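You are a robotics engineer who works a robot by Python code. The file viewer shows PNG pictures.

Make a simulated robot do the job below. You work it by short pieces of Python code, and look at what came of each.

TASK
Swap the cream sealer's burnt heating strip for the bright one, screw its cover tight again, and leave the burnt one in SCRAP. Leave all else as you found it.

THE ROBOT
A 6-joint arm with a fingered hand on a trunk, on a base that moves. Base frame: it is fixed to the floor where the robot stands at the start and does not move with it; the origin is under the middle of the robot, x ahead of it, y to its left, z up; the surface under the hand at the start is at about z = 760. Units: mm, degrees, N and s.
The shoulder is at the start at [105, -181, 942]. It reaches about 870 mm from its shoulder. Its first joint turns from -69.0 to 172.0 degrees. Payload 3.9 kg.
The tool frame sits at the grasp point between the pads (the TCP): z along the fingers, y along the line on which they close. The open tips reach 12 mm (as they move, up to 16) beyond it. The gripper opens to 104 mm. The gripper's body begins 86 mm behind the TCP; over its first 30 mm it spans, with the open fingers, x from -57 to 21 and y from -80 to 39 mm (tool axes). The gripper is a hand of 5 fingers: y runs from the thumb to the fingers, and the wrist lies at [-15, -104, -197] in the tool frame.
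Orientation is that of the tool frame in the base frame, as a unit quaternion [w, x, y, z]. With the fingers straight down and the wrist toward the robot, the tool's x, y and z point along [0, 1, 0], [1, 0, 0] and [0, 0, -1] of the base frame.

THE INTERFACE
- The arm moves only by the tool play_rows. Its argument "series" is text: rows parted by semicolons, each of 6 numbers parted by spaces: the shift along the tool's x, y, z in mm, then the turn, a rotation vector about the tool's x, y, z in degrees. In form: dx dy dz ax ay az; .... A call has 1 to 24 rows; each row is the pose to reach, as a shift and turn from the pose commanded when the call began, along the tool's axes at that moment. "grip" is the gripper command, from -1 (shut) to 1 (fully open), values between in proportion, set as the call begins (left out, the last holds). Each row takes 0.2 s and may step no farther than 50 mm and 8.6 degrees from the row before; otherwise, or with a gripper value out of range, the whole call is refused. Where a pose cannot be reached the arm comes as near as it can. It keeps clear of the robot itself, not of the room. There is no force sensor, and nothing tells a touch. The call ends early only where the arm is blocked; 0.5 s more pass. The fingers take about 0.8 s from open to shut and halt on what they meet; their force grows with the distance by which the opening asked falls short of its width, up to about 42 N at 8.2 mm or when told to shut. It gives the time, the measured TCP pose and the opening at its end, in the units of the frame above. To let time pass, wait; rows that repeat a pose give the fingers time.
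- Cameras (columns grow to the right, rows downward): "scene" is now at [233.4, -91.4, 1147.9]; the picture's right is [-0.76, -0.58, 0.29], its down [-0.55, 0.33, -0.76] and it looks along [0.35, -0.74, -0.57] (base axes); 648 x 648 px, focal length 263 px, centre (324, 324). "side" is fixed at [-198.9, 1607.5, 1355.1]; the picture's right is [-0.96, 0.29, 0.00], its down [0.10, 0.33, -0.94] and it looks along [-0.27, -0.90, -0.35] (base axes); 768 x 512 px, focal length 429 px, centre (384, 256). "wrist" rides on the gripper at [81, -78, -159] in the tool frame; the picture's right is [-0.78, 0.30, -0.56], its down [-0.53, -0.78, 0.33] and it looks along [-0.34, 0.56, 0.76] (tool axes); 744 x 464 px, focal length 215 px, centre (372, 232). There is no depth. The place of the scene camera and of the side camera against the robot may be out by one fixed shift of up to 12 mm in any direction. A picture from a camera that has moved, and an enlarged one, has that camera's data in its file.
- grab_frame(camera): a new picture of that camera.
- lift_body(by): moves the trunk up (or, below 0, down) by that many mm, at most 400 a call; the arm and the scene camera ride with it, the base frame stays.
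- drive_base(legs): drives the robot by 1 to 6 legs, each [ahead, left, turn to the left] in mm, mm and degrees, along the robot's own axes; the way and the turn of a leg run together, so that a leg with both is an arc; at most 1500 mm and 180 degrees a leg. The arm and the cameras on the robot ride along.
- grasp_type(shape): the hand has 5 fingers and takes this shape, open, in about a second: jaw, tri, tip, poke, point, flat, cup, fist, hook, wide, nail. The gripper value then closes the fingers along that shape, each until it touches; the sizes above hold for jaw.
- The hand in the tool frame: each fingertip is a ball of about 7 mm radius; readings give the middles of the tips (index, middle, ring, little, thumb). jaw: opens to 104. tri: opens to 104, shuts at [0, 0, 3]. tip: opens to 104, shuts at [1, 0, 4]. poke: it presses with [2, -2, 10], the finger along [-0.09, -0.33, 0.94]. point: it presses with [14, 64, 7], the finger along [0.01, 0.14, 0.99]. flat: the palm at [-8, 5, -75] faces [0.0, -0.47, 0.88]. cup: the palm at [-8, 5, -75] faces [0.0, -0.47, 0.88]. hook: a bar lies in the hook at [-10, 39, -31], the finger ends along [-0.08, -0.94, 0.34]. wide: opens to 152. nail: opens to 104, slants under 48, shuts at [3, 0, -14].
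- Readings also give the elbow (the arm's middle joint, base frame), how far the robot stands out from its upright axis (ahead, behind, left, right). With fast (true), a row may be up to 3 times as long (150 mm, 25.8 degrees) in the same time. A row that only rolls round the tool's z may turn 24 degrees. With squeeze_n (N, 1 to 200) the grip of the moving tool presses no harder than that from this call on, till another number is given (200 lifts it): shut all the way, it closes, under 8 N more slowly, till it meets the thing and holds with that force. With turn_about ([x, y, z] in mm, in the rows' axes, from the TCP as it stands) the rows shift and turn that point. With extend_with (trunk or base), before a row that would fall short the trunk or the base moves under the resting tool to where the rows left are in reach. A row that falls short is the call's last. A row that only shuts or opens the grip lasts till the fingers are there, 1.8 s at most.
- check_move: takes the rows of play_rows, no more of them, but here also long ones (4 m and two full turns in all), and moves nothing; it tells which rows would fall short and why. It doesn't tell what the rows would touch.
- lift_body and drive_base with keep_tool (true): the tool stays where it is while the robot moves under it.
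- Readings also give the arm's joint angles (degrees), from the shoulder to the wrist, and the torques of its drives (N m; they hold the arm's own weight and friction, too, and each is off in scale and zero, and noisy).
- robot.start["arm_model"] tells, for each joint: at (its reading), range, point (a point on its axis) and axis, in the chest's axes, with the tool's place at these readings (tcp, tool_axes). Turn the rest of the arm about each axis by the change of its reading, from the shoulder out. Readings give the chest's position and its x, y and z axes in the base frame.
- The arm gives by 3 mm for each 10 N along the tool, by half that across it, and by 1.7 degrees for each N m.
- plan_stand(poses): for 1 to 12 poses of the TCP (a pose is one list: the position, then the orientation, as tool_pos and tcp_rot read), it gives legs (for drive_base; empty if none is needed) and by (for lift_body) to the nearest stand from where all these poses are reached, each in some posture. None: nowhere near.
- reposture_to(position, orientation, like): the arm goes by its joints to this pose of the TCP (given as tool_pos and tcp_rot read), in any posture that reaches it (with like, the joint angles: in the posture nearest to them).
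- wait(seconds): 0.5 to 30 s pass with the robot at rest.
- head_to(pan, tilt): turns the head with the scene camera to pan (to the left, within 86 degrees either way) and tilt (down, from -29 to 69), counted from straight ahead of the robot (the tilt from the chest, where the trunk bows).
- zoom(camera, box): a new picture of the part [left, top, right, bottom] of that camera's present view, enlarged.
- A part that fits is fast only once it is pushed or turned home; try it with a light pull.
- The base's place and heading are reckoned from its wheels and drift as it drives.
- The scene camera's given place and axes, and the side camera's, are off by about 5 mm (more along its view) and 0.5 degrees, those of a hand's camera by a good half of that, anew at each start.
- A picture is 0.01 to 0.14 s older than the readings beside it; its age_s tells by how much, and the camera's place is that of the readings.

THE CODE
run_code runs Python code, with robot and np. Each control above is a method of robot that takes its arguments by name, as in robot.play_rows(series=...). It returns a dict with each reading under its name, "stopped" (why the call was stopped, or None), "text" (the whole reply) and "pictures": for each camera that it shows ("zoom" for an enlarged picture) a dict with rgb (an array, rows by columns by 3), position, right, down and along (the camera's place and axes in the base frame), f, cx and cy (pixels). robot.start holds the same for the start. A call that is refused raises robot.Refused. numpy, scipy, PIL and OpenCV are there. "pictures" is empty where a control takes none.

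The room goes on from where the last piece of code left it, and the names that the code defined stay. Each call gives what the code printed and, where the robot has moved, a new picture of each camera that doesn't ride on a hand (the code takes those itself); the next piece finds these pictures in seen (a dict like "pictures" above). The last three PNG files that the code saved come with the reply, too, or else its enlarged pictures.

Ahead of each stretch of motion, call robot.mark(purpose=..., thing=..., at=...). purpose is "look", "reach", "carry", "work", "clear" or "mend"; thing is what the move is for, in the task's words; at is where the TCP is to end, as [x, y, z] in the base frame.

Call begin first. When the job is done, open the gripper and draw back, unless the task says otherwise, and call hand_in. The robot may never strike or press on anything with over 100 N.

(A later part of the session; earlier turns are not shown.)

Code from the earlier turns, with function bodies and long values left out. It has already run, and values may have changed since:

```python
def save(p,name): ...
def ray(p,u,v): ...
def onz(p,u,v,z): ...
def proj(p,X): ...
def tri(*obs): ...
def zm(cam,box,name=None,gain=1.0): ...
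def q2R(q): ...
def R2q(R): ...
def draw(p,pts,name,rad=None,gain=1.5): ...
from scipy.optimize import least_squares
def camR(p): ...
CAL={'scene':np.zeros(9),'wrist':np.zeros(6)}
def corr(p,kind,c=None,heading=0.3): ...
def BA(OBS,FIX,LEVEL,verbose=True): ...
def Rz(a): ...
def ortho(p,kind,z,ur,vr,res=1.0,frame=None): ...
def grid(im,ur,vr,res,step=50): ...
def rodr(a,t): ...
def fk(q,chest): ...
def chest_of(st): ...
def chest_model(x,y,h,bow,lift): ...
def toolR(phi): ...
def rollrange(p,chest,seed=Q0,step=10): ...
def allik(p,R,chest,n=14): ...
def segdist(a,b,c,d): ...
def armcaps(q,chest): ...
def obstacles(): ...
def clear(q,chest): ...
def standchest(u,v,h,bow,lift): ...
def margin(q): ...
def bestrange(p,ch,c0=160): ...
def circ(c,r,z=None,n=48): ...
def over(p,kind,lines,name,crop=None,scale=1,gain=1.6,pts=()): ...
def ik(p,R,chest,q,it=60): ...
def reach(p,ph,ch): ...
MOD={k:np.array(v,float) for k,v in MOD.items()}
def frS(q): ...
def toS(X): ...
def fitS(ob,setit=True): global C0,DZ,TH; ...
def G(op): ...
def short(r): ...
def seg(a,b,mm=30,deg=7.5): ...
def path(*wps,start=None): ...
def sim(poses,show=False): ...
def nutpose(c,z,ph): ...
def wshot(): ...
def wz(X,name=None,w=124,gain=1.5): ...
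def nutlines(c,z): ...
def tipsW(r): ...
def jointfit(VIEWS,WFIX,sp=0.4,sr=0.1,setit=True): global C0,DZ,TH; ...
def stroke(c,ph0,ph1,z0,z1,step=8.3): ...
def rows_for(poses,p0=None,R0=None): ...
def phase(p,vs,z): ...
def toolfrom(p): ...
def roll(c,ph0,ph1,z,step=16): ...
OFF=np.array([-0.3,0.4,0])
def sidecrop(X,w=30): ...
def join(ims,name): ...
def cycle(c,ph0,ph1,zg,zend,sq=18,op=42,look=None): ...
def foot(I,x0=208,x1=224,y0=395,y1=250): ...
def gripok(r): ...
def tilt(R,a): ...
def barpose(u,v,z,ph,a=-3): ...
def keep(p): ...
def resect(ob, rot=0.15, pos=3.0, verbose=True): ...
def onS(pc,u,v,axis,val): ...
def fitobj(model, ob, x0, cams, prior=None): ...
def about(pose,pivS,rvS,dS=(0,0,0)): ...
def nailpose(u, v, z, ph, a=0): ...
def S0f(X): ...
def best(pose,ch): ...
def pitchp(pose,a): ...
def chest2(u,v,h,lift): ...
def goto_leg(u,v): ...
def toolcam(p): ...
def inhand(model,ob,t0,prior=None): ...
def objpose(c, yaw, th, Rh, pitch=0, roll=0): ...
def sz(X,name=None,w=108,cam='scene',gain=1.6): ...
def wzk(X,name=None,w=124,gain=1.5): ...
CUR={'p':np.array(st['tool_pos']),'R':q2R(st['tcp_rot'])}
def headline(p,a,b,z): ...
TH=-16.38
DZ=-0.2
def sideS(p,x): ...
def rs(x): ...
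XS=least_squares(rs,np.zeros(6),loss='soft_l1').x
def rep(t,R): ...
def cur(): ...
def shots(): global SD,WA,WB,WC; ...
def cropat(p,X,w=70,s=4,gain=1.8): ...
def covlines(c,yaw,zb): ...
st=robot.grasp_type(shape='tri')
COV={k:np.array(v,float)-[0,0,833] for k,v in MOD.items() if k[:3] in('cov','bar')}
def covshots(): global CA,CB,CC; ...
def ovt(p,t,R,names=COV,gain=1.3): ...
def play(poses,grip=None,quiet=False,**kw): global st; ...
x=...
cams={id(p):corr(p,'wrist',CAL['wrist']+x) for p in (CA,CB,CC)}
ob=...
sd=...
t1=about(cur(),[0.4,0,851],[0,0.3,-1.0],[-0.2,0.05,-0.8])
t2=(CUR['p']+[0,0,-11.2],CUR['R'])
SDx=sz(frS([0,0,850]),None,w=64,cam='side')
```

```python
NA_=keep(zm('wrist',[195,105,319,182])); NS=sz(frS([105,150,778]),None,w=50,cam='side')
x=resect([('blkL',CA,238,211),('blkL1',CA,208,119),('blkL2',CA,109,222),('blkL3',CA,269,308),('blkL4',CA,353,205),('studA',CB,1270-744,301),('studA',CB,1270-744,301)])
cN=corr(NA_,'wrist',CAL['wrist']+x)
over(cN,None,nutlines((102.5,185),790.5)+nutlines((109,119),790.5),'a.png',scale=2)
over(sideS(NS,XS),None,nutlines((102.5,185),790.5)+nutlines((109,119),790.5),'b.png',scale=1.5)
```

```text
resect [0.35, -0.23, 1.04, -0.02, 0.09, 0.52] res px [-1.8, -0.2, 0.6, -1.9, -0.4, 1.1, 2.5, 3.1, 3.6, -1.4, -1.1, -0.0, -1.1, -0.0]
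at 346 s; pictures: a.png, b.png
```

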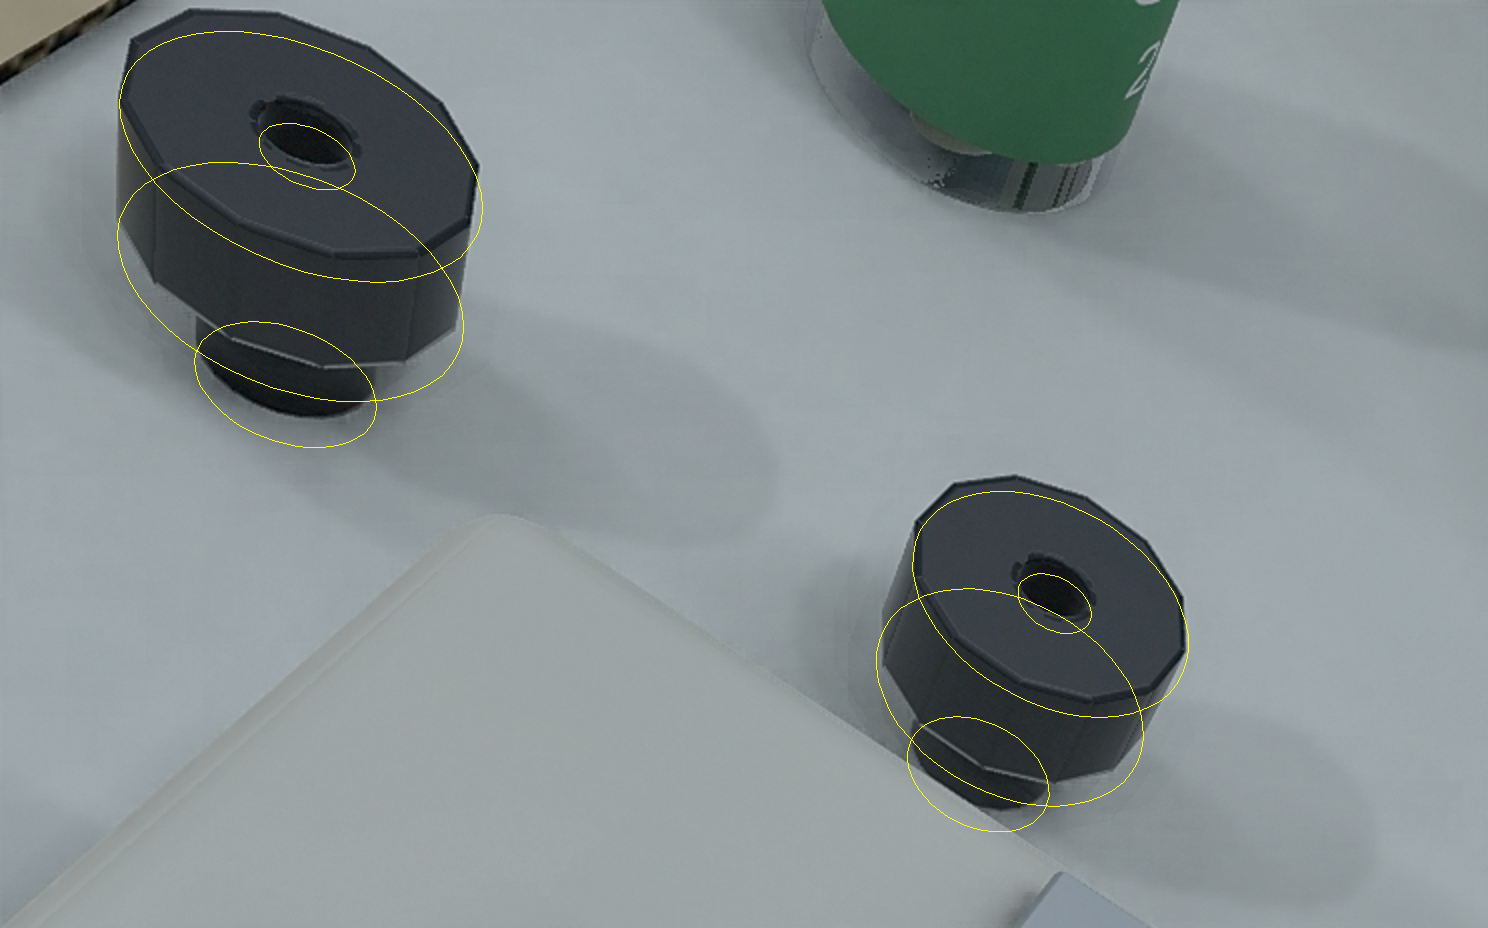

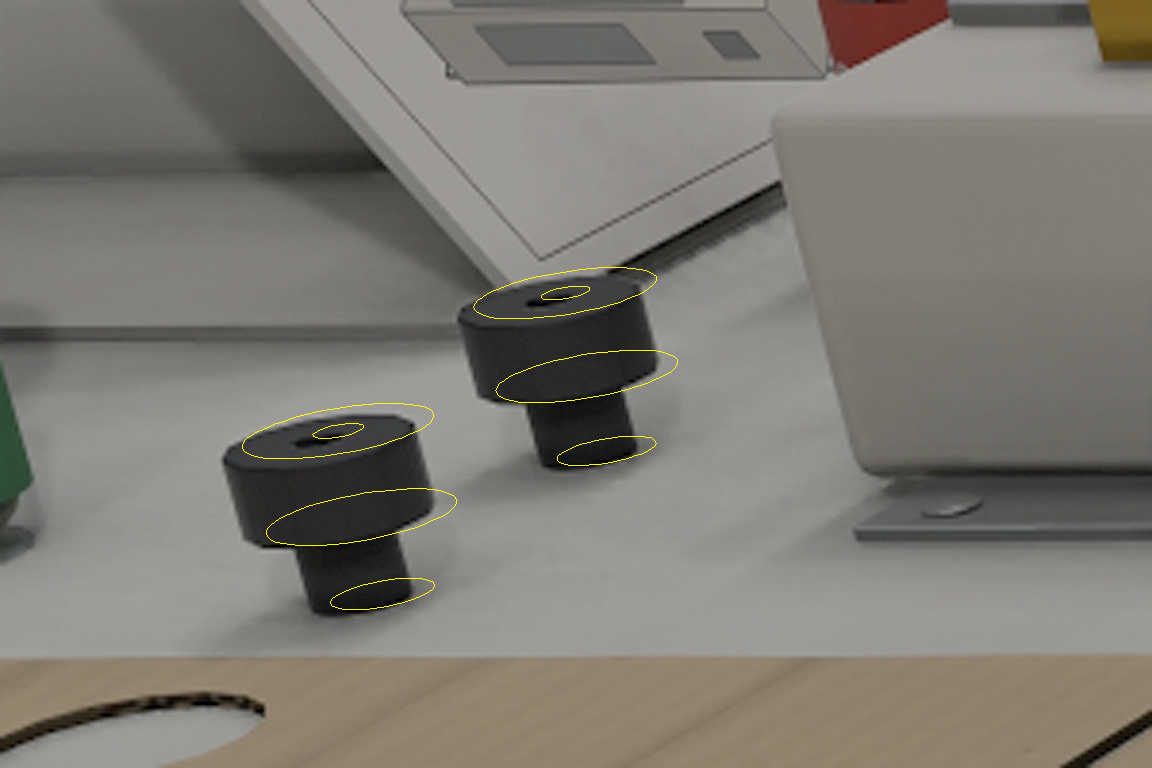

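```python
cS=sideS(NS,XS)
def tri2(obs):
    return least_squares(lambda X: np.concatenate([(proj(c,frS(X))-[u,v])/c['f']*np.linalg.norm(frS(X)-c['position']) for c,u,v in obs]),[50,50,800.]).x
nA=tri2([(cN,153,65.5),(cS,320/1.5,441/1.5)]); nB=tri2([(cN,527,293),(cS,550/1.5,301/1.5)]); print(nA.round(1),nB.round(1))
ch=chest_of(st)
for c in ((-33,60),(33,-60)):
    q,ok=ik(nutpose(c,863,180)[0],toolR(180),ch,np.array(st['joint angles']),80)
    for s,e in ((1,330),(-1,20)):
        qq=q
        for ph in range(180,e,s*10):
            qq,ok=ik(nutpose(c,863,ph)[0],toolR(ph),ch,qq,30)
            if ph>=200 or ph<=100: 
                cl=clear(qq,ch); print(c,ph,ok,np.round(qq).astype(int).tolist(),round(margin(qq)),round(cl[0]),cl[1:])
            if not ok: break
```

```text
[104.8 186.7 789.8] [111.3 120.1 789.6]
(-33, 60) 200 True [-25, 50, 0, 105, 39, -39, 13] 39 153 ('hand', 'lever')
(-33, 60) 210 True [-24, 54, 0, 104, 52, -38, -4] 40 152 ('hand', 'lever')
(-33, 60) 220 True [-22, 56, 0, 101, 66, -39, -22] 43 145 ('j7', 'lever')
(-33, 60) 230 True [-18, 57, 0, 98, 78, -45, -39] 46 132 ('j6', 'lever')
(-33, 60) 240 True [-14, 56, 0, 94, 85, -53, -53] 50 118 ('j6', 'lever')
(-33, 60) 250 True [-8, 54, 0, 89, 88, -62, -65] 53 107 ('j6', 'lever')
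(-33, 60) 260 True [-3, 51, 0, 85, 88, -72, -76] 43 100 ('j6', 'lever')
(-33, 60) 270 True [3, 49, 0, 80, 86, -82, -85] 33 98 ('j6', 'lever')
(-33, 60) 280 True [8, 46, 0, 76, 82, -91, -94] 24 101 ('j6', 'lever')
(-33, 60) 290 True [13, 43, 0, 72, 77, -99, -104] 16 109 ('j6', 'lever')
(-33, 60) 300 True [17, 39, 0, 68, 71, -106, -113] 9 113 ('cam', 'lever')
(-33, 60) 310 True [21, 37, 0, 64, 64, -112, -123] 3 106 ('cam', 'lever')
(-33, 60) 320 False [24, 34, 0, 62, 57, -115, -133] 0 100 ('cam', 'lever')
(-33, 60) 100 True [1, 16, 0, 92, -21, -96, 93] 19 178 ('hand', 'lever')
(-33, 60) 90 True [5, 15, 0, 88, -21, -102, 101] 13 181 ('hand', 'lever')
(-33, 60) 80 True [8, 15, 0, 84, -20, -106, 108] 9 182 ('hand', 'lever')
(-33, 60) 70 True [11, 15, 0, 80, -18, -111, 117] 4 179 ('cam', 'card3')
(-33, 60) 60 True [15, 16, 0, 76, -14, -115, 125] 0 171 ('cam', 'card1')
(-33, 60) 50 False [17, 16, 0, 71, -11, -115, 134] 0 164 ('cam', 'card1')
(33, -60) 200 True [-8, 56, 0, 78, 71, -40, -21] 58 37 ('hand', 'lever')
(33, -60) 210 True [-4, 56, 0, 73, 82, -46, -40] 62 27 ('j7', 'lever')
(33, -60) 220 True [3, 55, 0, 66, 87, -55, -56] 60 17 ('j7', 'lever')
(33, -60) 230 True [10, 53, 0, 58, 88, -65, -71] 50 2 ('j6', 'lever')
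(33, -60) 240 True [20, 50, 0, 47, 84, -75, -85] 40 -9 ('j6', 'lever')
(33, -60) 250 False [40, 46, 0, 22, 72, -83, -105] 20 -14 ('j6', 'lever')
(33, -60) 100 True [10, 31, 0, 71, -7, -84, 91] 31 61 ('hand', 'lever')
(33, -60) 90 True [15, 29, 0, 66, -9, -88, 97] 27 64 ('hand', 'lever')
(33, -60) 80 True [20, 28, 0, 60, -10, -92, 104] 23 66 ('hand', 'lever')
(33, -60) 70 True [25, 27, 0, 53, -10, -95, 111] 20 69 ('hand', 'lever')
(33, -60) 60 True [31, 26, 0, 45, -10, -97, 118] 18 71 ('hand', 'lever')
(33, -60) 50 True [37, 26, 0, 34, -9, -97, 126] 18 72 ('hand', 'lever')
(33, -60) 40 False [51, 26, 0, 9, -11, -89, 134] 7 73 ('hand', 'lever')
at 346 s; pictures: none, as the robot has not moved
```

```python
NAc=(105.6,187.0)
p1=(CUR['p']+[0,0,28],CUR['R'])
ps2=path(nutpose((40,110),890,168)+(45,),nutpose((100,182),862,152)+(45,),nutpose(NAc,812,150)+(26,),start=p1)
ps=[cur()]+path(p1+(14,))+ps2
sim(ps); t=robot.check_move(series=rows_for(ps))['text']; print(t)
robot.mark(purpose='clear',thing='cover',at=p1[0].tolist())
play([cur()]+path(p1+(14,)),grip=G(42),quiet=True)
robot.mark(purpose='reach',thing='thumb nut',at=nutpose(NAc,786.5,150)[0].tolist())
play(ps2)
N1=keep(wz(frS([105,187,785]),None,w=124)); NS=sz(frS([105,187,800]),None,w=50,cam='side')
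over(N1,'wrist',nutlines(NAc,789.8),'a.png',scale=2)
over(sideS(NS,XS),None,nutlines(NAc,789.8),'b.png',scale=1.5)
```

```text
clear (np.float64(92.11437716379345), 'hand', 'lever') margin 29 end q [ 18.    5.9   0.   64.1 -23.8 -57.3  54. ]
every row is in reach
fingertips at the last pose, as now bent (base frame): [[512.0, -191.0, 808.0], [500.0, -205.0, 808.0], [474.0, -202.0, 877.0], [464.0, -208.0, 882.0], [483.0, -175.0, 810.0]]
t 350.6 stop None S [105.4 186.7 812.3] phi 150.2 err [-0.2 -0.7  0.3] [-0.  -0.3 -0.2] open 40.8
  tips [[8.6, 27.7, 3.5], [-7.5, 28.3, 4.1], [0.3, -29.1, 2.5]] q [17.1, 5.9, 0.0, 65.9, -23.9, -58.0, 53.5] tq [12.4, 3.16, -0.61, 7.69, -1.17, 0.41, 0.0]
at 351 s; pictures: scene, side, a.png, b.png
```

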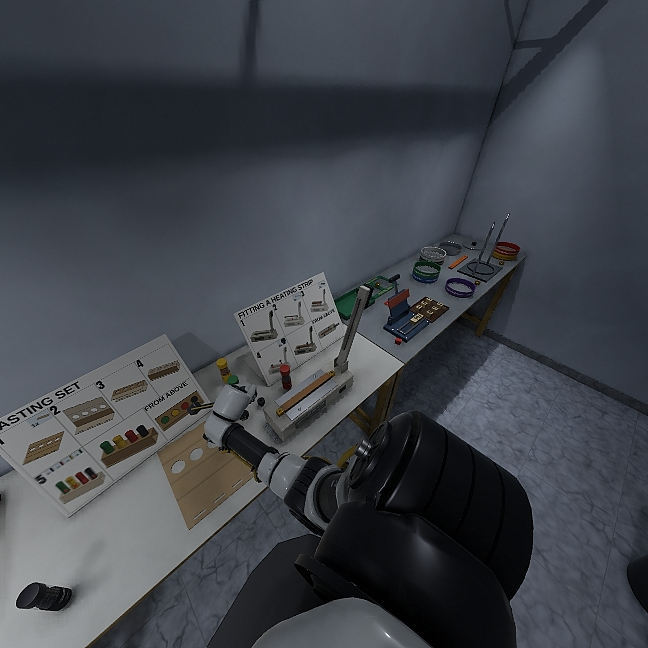

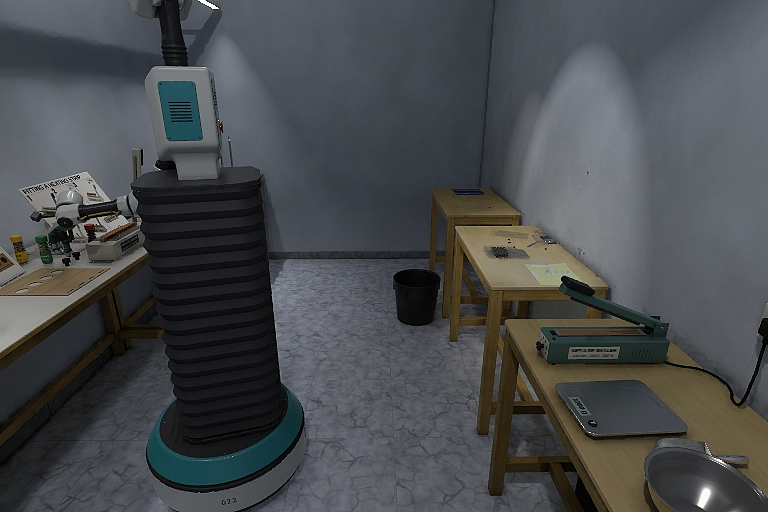

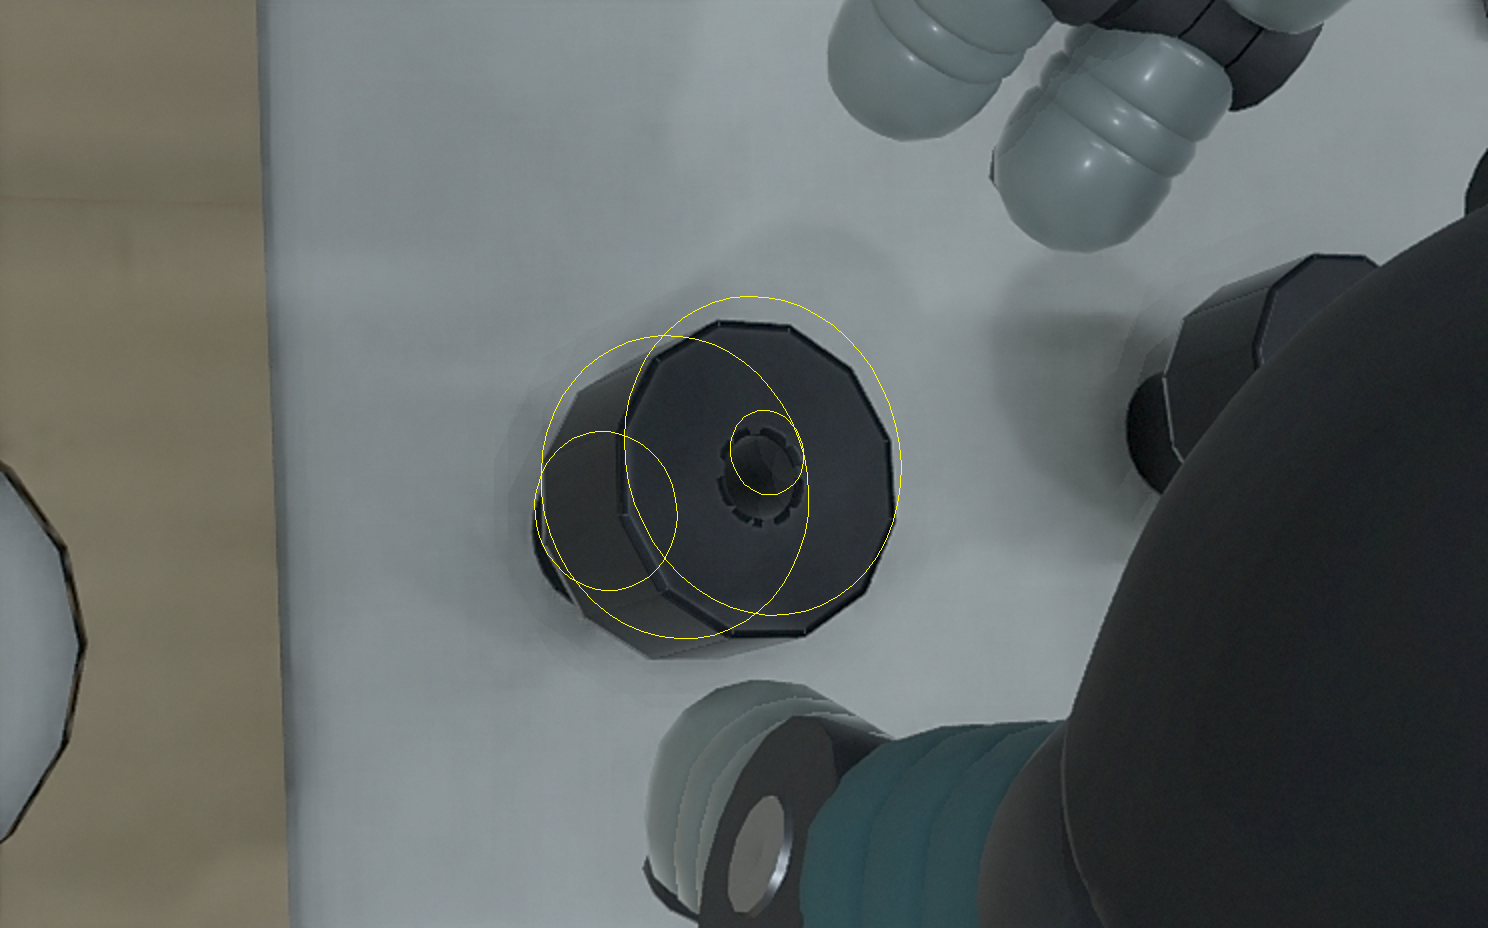

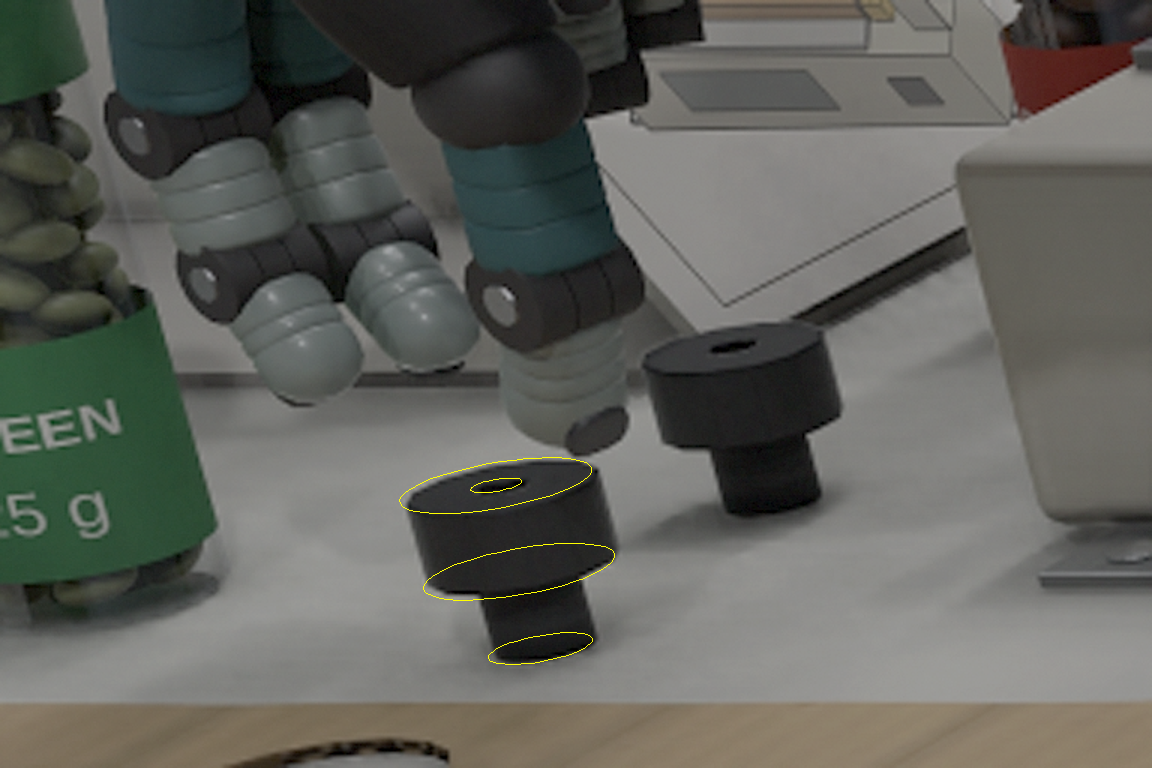

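```python
def intool(p,u,v,zt):
    o,d=ray(toolcam(p),u,v); return o+d*(zt-o[2])/d[2]
def nutfit(p,verts,zt,s=2):
    P=np.array([intool(p,u/s,v/s,zt) for u,v in verts])[:,:2]
    f=least_squares(lambda c: np.linalg.norm(P-c[:2],axis=1)-c[2],[0,0,12.7]).x
    a=np.degrees(np.angle(np.exp(12j*np.arctan2(P[:,1]-f[1],P[:,0]-f[0])).sum()))/12
    print('centre',f[:2].round(2),'r',f[2].round(2),'vertex phase',round(a,1)); return f,a
V=[(717,320),(791,325),(853,368),(890,440),(896,522),(868,593),(805,635),(728,636),(663,591),(622,515),(618,430),(655,356)]
f,a=nutfit(N1,V,22.4)
print(intool(N1,380,238.5,22.4), OFF)
X=CUR['p']+CUR['R']@np.array([f[0],f[1],22.4]); print(toS(X))
```

```text
centre [0.2 0.1] r 12.98 vertex phase -11.0
[ 0.3 -0.  22.4] [-0.3  0.4  0. ]
[105.6 187.6 789.6]
at 351 s; pictures: none, as the robot has not moved
```

```python
NAc=(105.6,187.6)
play(path(nutpose(NAc,786.0,146)+(13,)))
N2=keep(wz(frS([105,187,785]),None,w=124))
play([cur()],grip=G(12),squeeze_n=18); print(gripok(st))
N3=keep(zm('wrist',[312,232,436,309])); NS=sz(frS([105,187,790]),None,w=50,cam='side')
robot.mark(purpose='carry',thing='thumb nut',at=nutpose((-33,60),864.5,290)[0].tolist())
play(path(nutpose(NAc,812,146)+(13,)))
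N4=keep(zm('wrist',[312,232,436,309])); NS2=sz(frS([105,187,800]),None,w=50,cam='side')
join([over(N3,'wrist',[],None),over(N4,'wrist',[],None)],'a.png')
join([over(NS,None,[],None,gain=1.9),over(NS2,None,[],None,gain=1.9)],'b.png')
```

```text
t 351.7 stop None S [104.9 187.4 786.4] phi 146.3 err [-0.7 -0.5  0.4] [ 0.2 -0.2 -0.3] open 40.8
  tips [[8.6, 27.7, 3.5], [-7.5, 28.3, 4.1], [0.3, -29.1, 2.5]] q [19.0, 5.0, 0.0, 57.6, -28.0, -54.6, 61.0] tq [12.37, 3.11, -0.59, 7.45, -1.27, 0.44, 0.1]
t 353.0 stop None S [104.8 187.  786.6] phi 146.4 err [-0.9 -0.9  0.6] [ 0.1 -0.3 -0.4] open 19.0
  tips [[9.2, 15.8, 4.4], [-8.3, 16.6, 3.6], [-0.1, -16.1, 4.0]] q [19.0, 5.0, 0.0, 57.6, -28.0, -54.6, 61.0] tq [12.81, 2.7, -0.45, 7.08, -1.25, 0.38, 0.06]
True
t 354.0 stop None S [105.4 188.5 812.2] phi 146.4 err [0.1 0.4 0.2] [ 0.1 -0.2 -0.4] open 18.1
  tips [[9.2, 15.8, 4.4], [-8.3, 16.6, 3.6], [-0.1, -16.1, 4.0]] q [18.1, 5.2, 0.0, 64.2, -26.1, -59.7, 57.9] tq [13.61, 3.36, -0.57, 7.46, -1.25, 0.52, 0.03]
at 354 s; pictures: scene, side, a.png, b.png
```

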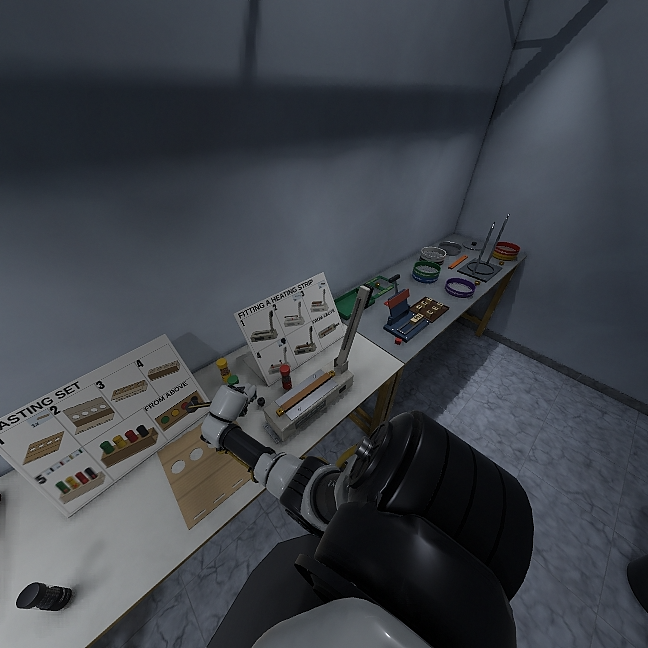

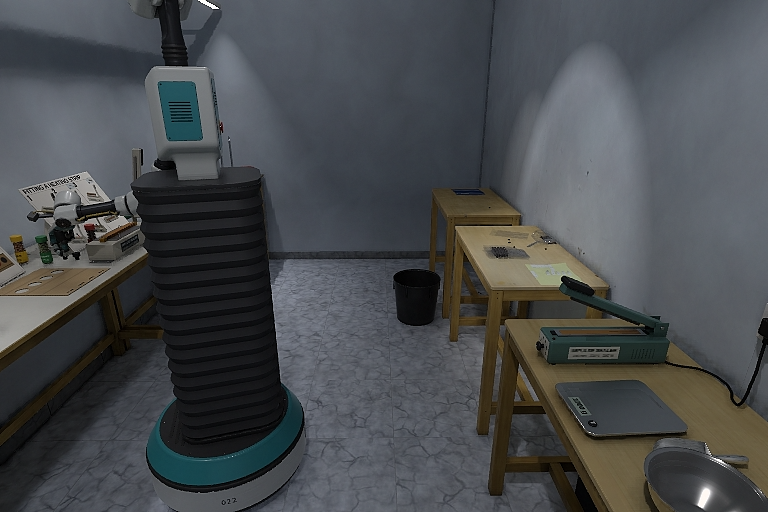

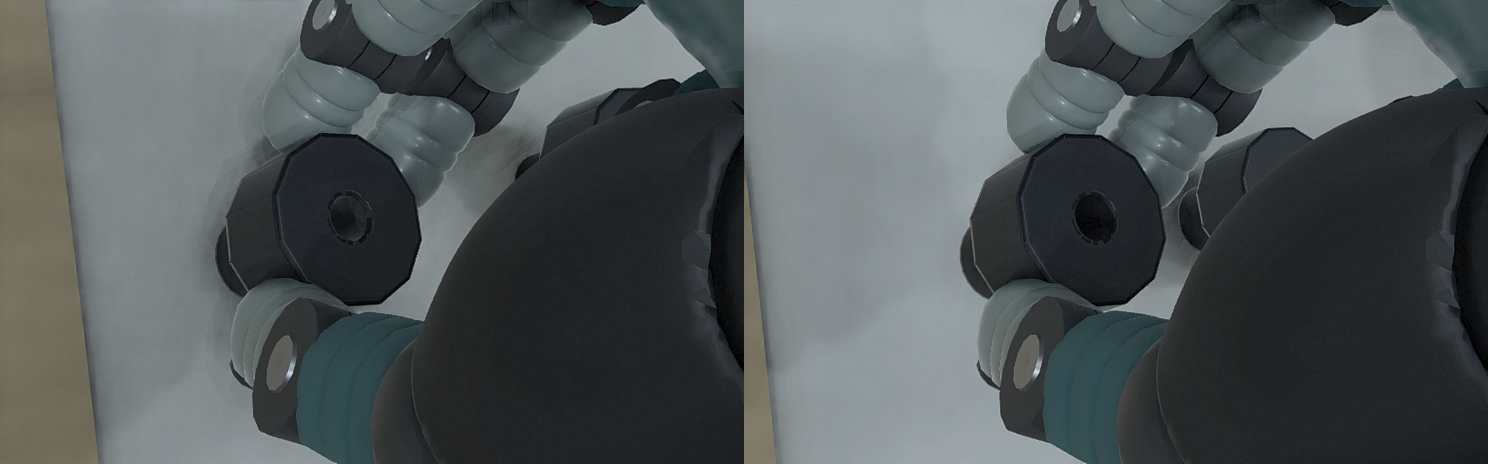

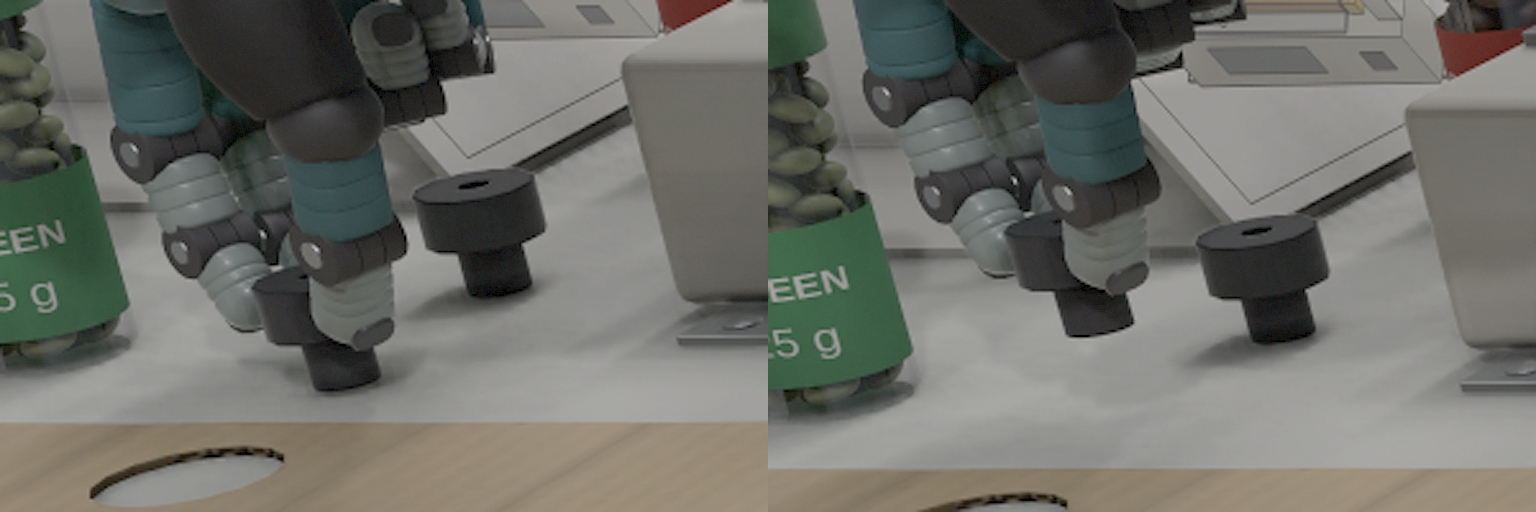

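```python
V=[(317,133),(358,134),(393,157),(415,196),(421,239),(410,280),(381,303),(341,304),(281,240),(274,195),(287,156)]
fA,aA=nutfit(N3,V,-3.4,s=1); print(intool(N3,351,217,-3.4))
ps=path(nutpose((98,182),868,166)+(25,),nutpose((30,125),905,228),nutpose((-33,60),896,292))
print(len(ps)); sim(ps)
full=ps+path(nutpose((-33,60),866,292),start=ps[-1])
t=robot.check_move(series=rows_for(full))['text']; print(t)
if t.startswith('every row is in reach'):
    play(ps)
    N5=keep(zm('wrist',[300,240,424,317])); NS=sz(frS([-33,60,862]),None,w=44,cam='side')
    over(N5,'wrist',[],'a.png',scale=2,pts=[frS(MOD['studA'])])
    over(sideS(NS,XS),None,[],'b.png',scale=1.5,gain=1.9,pts=[frS(MOD['studA'])])
    pS=sz(frS([-33,60,862]),'c.png',w=70)
```

```text
centre [-0.2  2.7] r 12.97 vertex phase -14.7
[-0.4  2.7 -3.4]
21
clear (np.float64(121.46064775366588), 'j6', 'lever') margin 14 end q [  11.8   46.2    0.    77.    81.4 -101.4 -100.6]
every row is in reach
fingertips at the last pose, as now bent (base frame): [[316.0, -256.0, 862.0], [334.0, -253.0, 862.0], [352.0, -273.0, 931.0], [364.0, -272.0, 937.0], [328.0, -286.0, 863.0]]
t 358.6 stop None S [-35.   58.2 896.7] phi 292.2 err [-2.2 -0.7  0.7] [-0.3 -0.  -0.2] open 18.3
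  tips [[9.2, 15.8, 4.4], [-8.8, 15.5, 3.2], [0.5, -15.2, 3.5]] q [10.7, 47.0, 0.0, 79.1, 82.6, -101.0, -99.4] tq [9.89, 12.47, -0.44, 5.05, -0.12, -0.21, 0.02]
at 359 s; pictures: scene, side, a.png, b.png, c.png
```

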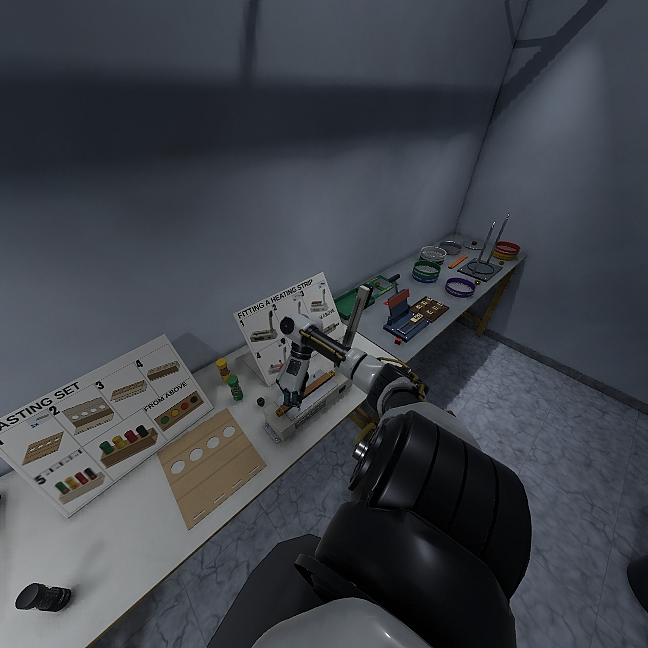

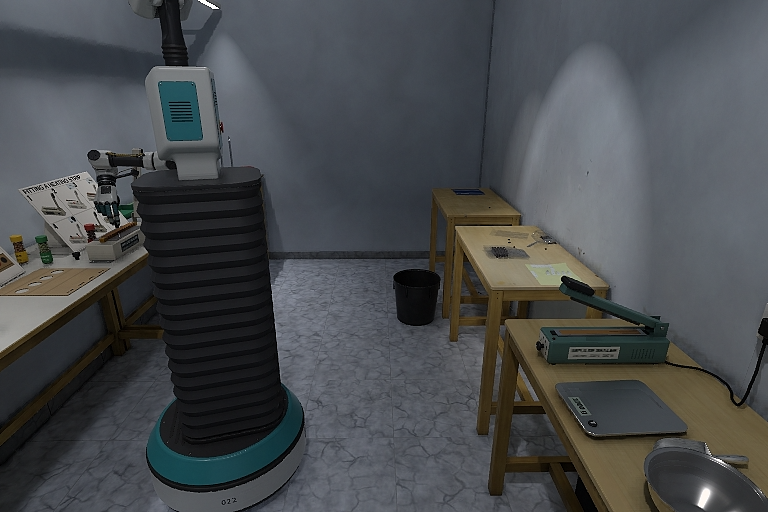

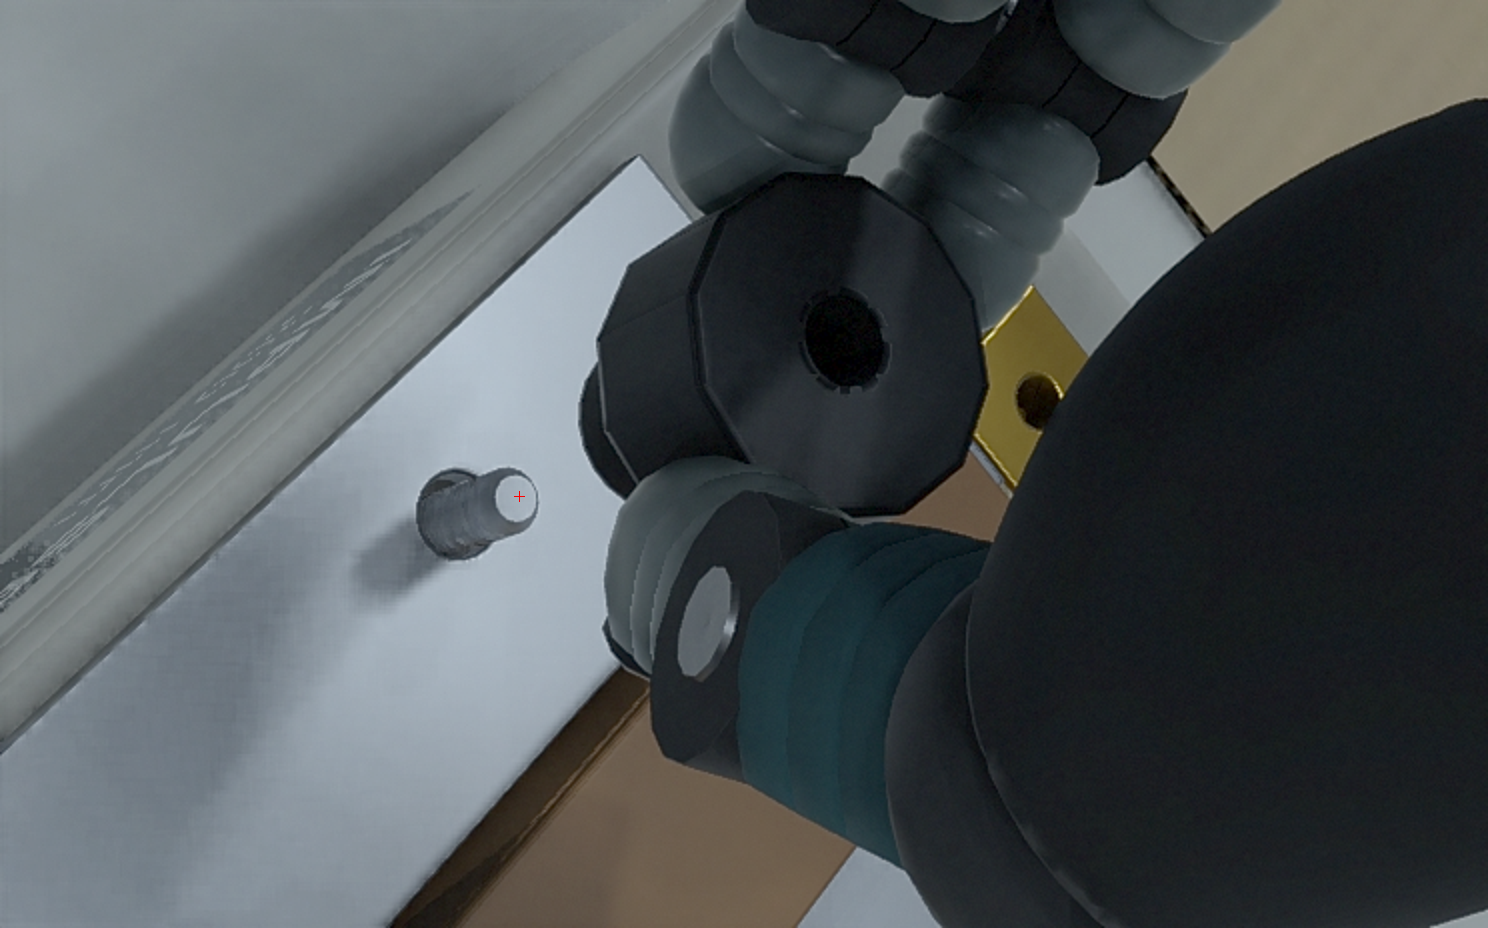

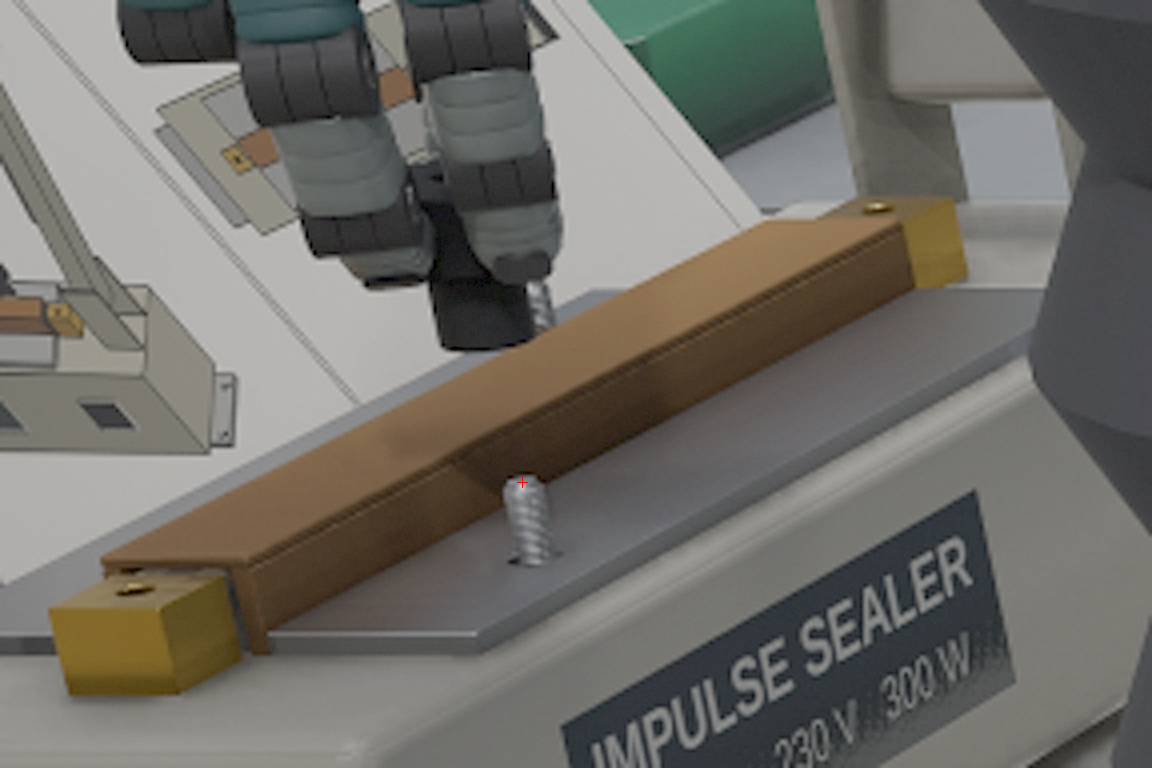

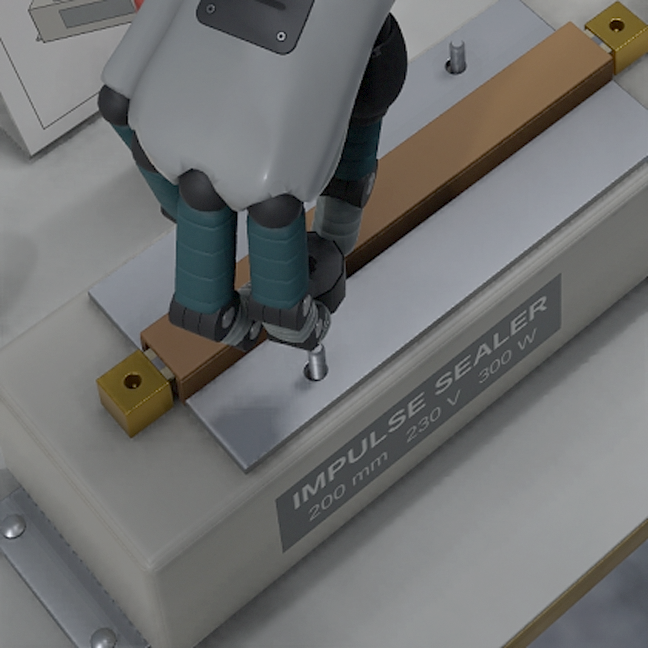

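```python
V=[(787,172),(861,177),(930,225),(975,303),(989,387),(967,464),(910,513),(702,385),(694,291),(723,212)]
fA,aA=nutfit(N5,V,-3.4); print('hole',intool(N5,845/2,340/2,-3.4))
Vb=[(627,267),(598,345),(607,432)]
for u,v in Vb:
    P=intool(N5,u/2,v/2,11.6); print('head bottom vertex',P.round(2),np.linalg.norm(P[:2]-fA[:2]).round(2),np.degrees(np.arctan2(P[1]-fA[1],P[0]-fA[0])).round(1))
for zt in (46,47,48): print('stud',intool(N5,516.5/2,497.5/2,zt).round(2))
def toolover(p,c,zt,name=None,extra=(),scale=2):
    ct=toolcam(p); L=[]
    for r,dz in ((12.95,0),(3.4,0),(12.95,15),(7,28.5)):
        L.append([np.array([c[0]+r*np.cos(a),c[1]+r*np.sin(a),zt+dz]) for a in np.linspace(0,2*np.pi,37)])
    return over(ct,None,L,name,scale=scale,pts=extra)
toolover(N5,fA,-3.4,'a.png')
cS=sideS(NS,XS)
def sideray(c,u,v,vS):
    o,d=ray(c,u,v); o=toS(o); d=Rz(-TH)@d; return o+d*(vS-o[1])/d[1]
print('stem bottom on v=60',sideray(cS,487/1.5,341/1.5,60).round(2),'stud',sideray(cS,523/1.5,482/1.5,60).round(2), 'dir',(Rz(-TH)@ray(cS,487/1.5,341/1.5)[1]).round(3))
for y in (2.7,): 
    X=CUR['p']+CUR['R']@np.array([fA[0],fA[1],25.1]); print('nut bottom cmd',toS(X).round(2))
    X=CUR['p']+CUR['R']@intool(N5,516.5/2,497.5/2,47); print('stud cmd',toS(X).round(2))
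over(cS,None,nutlines((-33,60),899.5),'b.png',scale=1.5,gain=2.2)
```

```text
centre [-0.4  2.3] r 13.03 vertex phase -13.9
hole [-0.3  2.5 -3.4]
head bottom vertex [11.8  5.8 11.6] 12.66 16.1
head bottom vertex [11.6 -1.  11.6] 12.39 -15.1
head bottom vertex [ 8.3 -6.6 11.6] 12.41 -45.6
stud [-0.3 -1.7 46. ]
stud [-0.7 -1.4 47. ]
stud [-1. -1. 48.]
stem bottom on v=60 [-32.4  60.  873.5] stud [-33.1  60.  849.2] dir [ 0.5 -0.8 -0.2]
nut bottom cmd [-33.6  61.8 870.9]
stud cmd [-32.   58.5 849. ]
at 359 s; pictures: a.png, b.png
```

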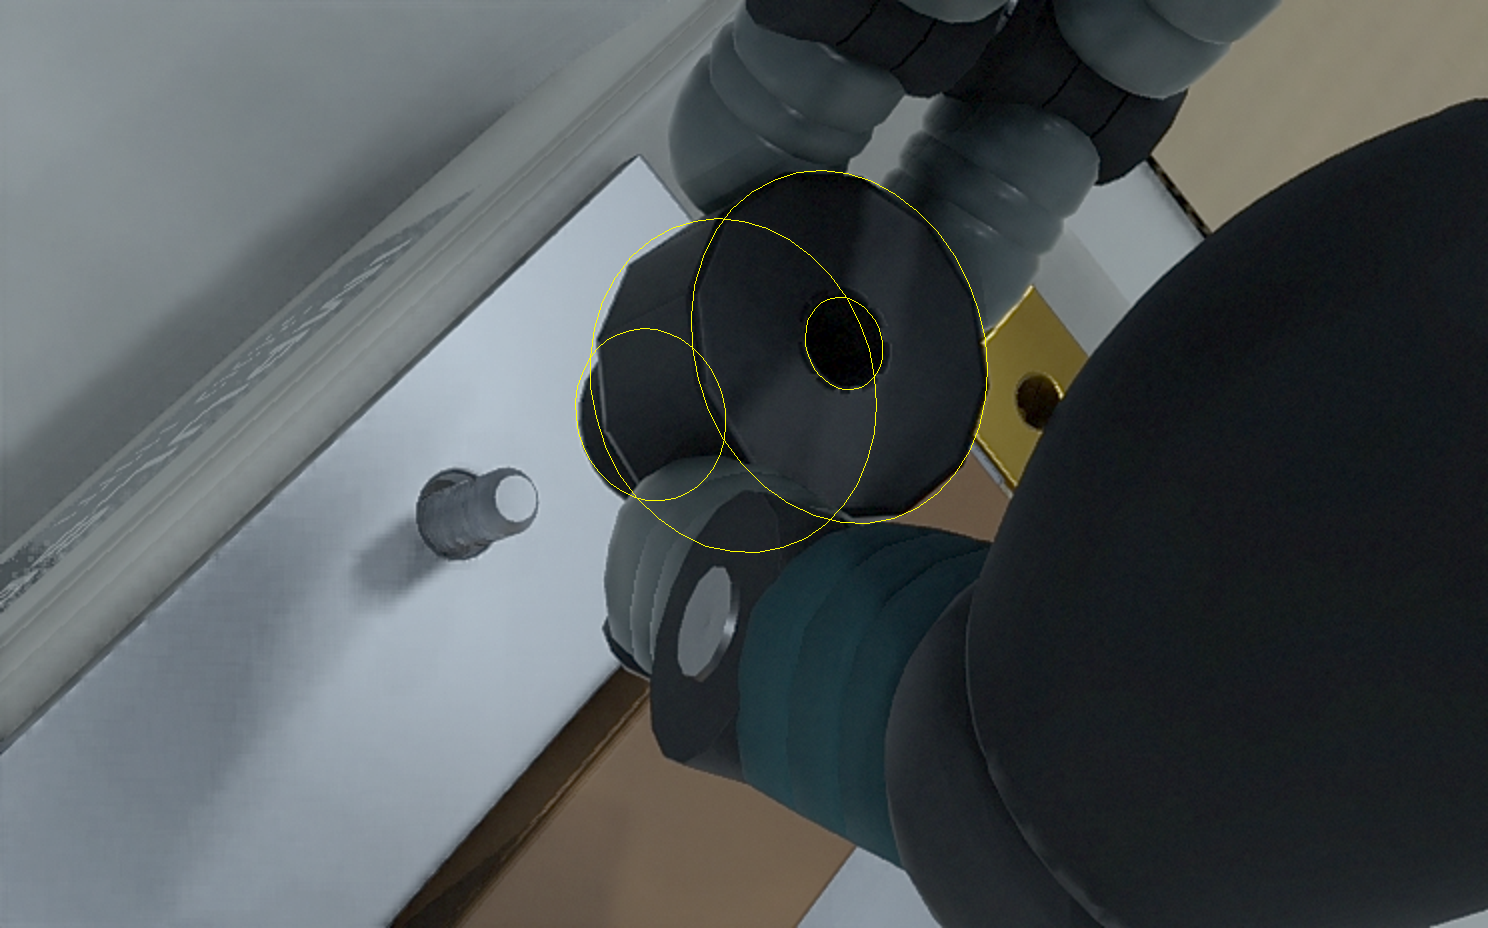

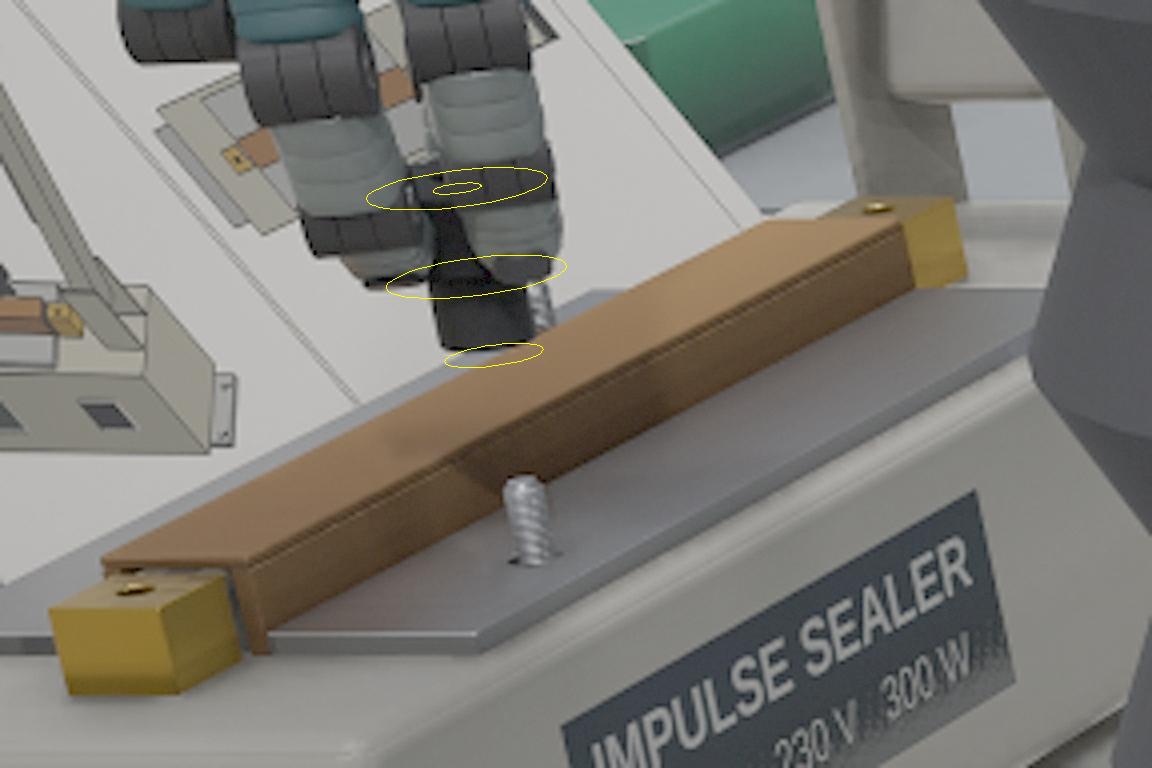

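```python
def mvS(d,step=8,R=None): 
    return path((CUR['p']+Rz(TH)@np.array(d,float),CUR['R'] if R is None else R,step))
play(mvS([1.3,-2.6,-22.3]))
N6=keep(zm('wrist',[300,240,424,317])); NS=sz(frS([-33,60,862]),None,w=44,cam='side')
toolover(N6,fA,-3.4,'a.png')
cS=sideS(NS,XS)
def stemlines(c,zb): return [circ(frS([c[0],c[1],zb]),7),circ(frS([c[0],c[1],zb+13.8]),7)]
over(cS,None,stemlines((-33,60),851.3),'b.png',scale=2,gain=2.2)
pS=sz(frS([-33,60,855]),'c.png',w=50)
```

```text
t 359.6 stop None S [-32.1  56.7 874.1] phi 292.1 err [-0.3 -0.1  0.4] [ 0.   0.  -0.1] open 17.5
  tips [[9.2, 15.8, 4.4], [-8.8, 15.5, 3.2], [-0.7, -15.5, 3.5]] q [12.3, 44.1, 0.0, 74.3, 78.6, -100.7, -103.1] tq [9.55, 13.0, -0.58, 5.08, -0.07, -0.1, 0.13]
at 360 s; pictures: scene, side, a.png, b.png, c.png
```

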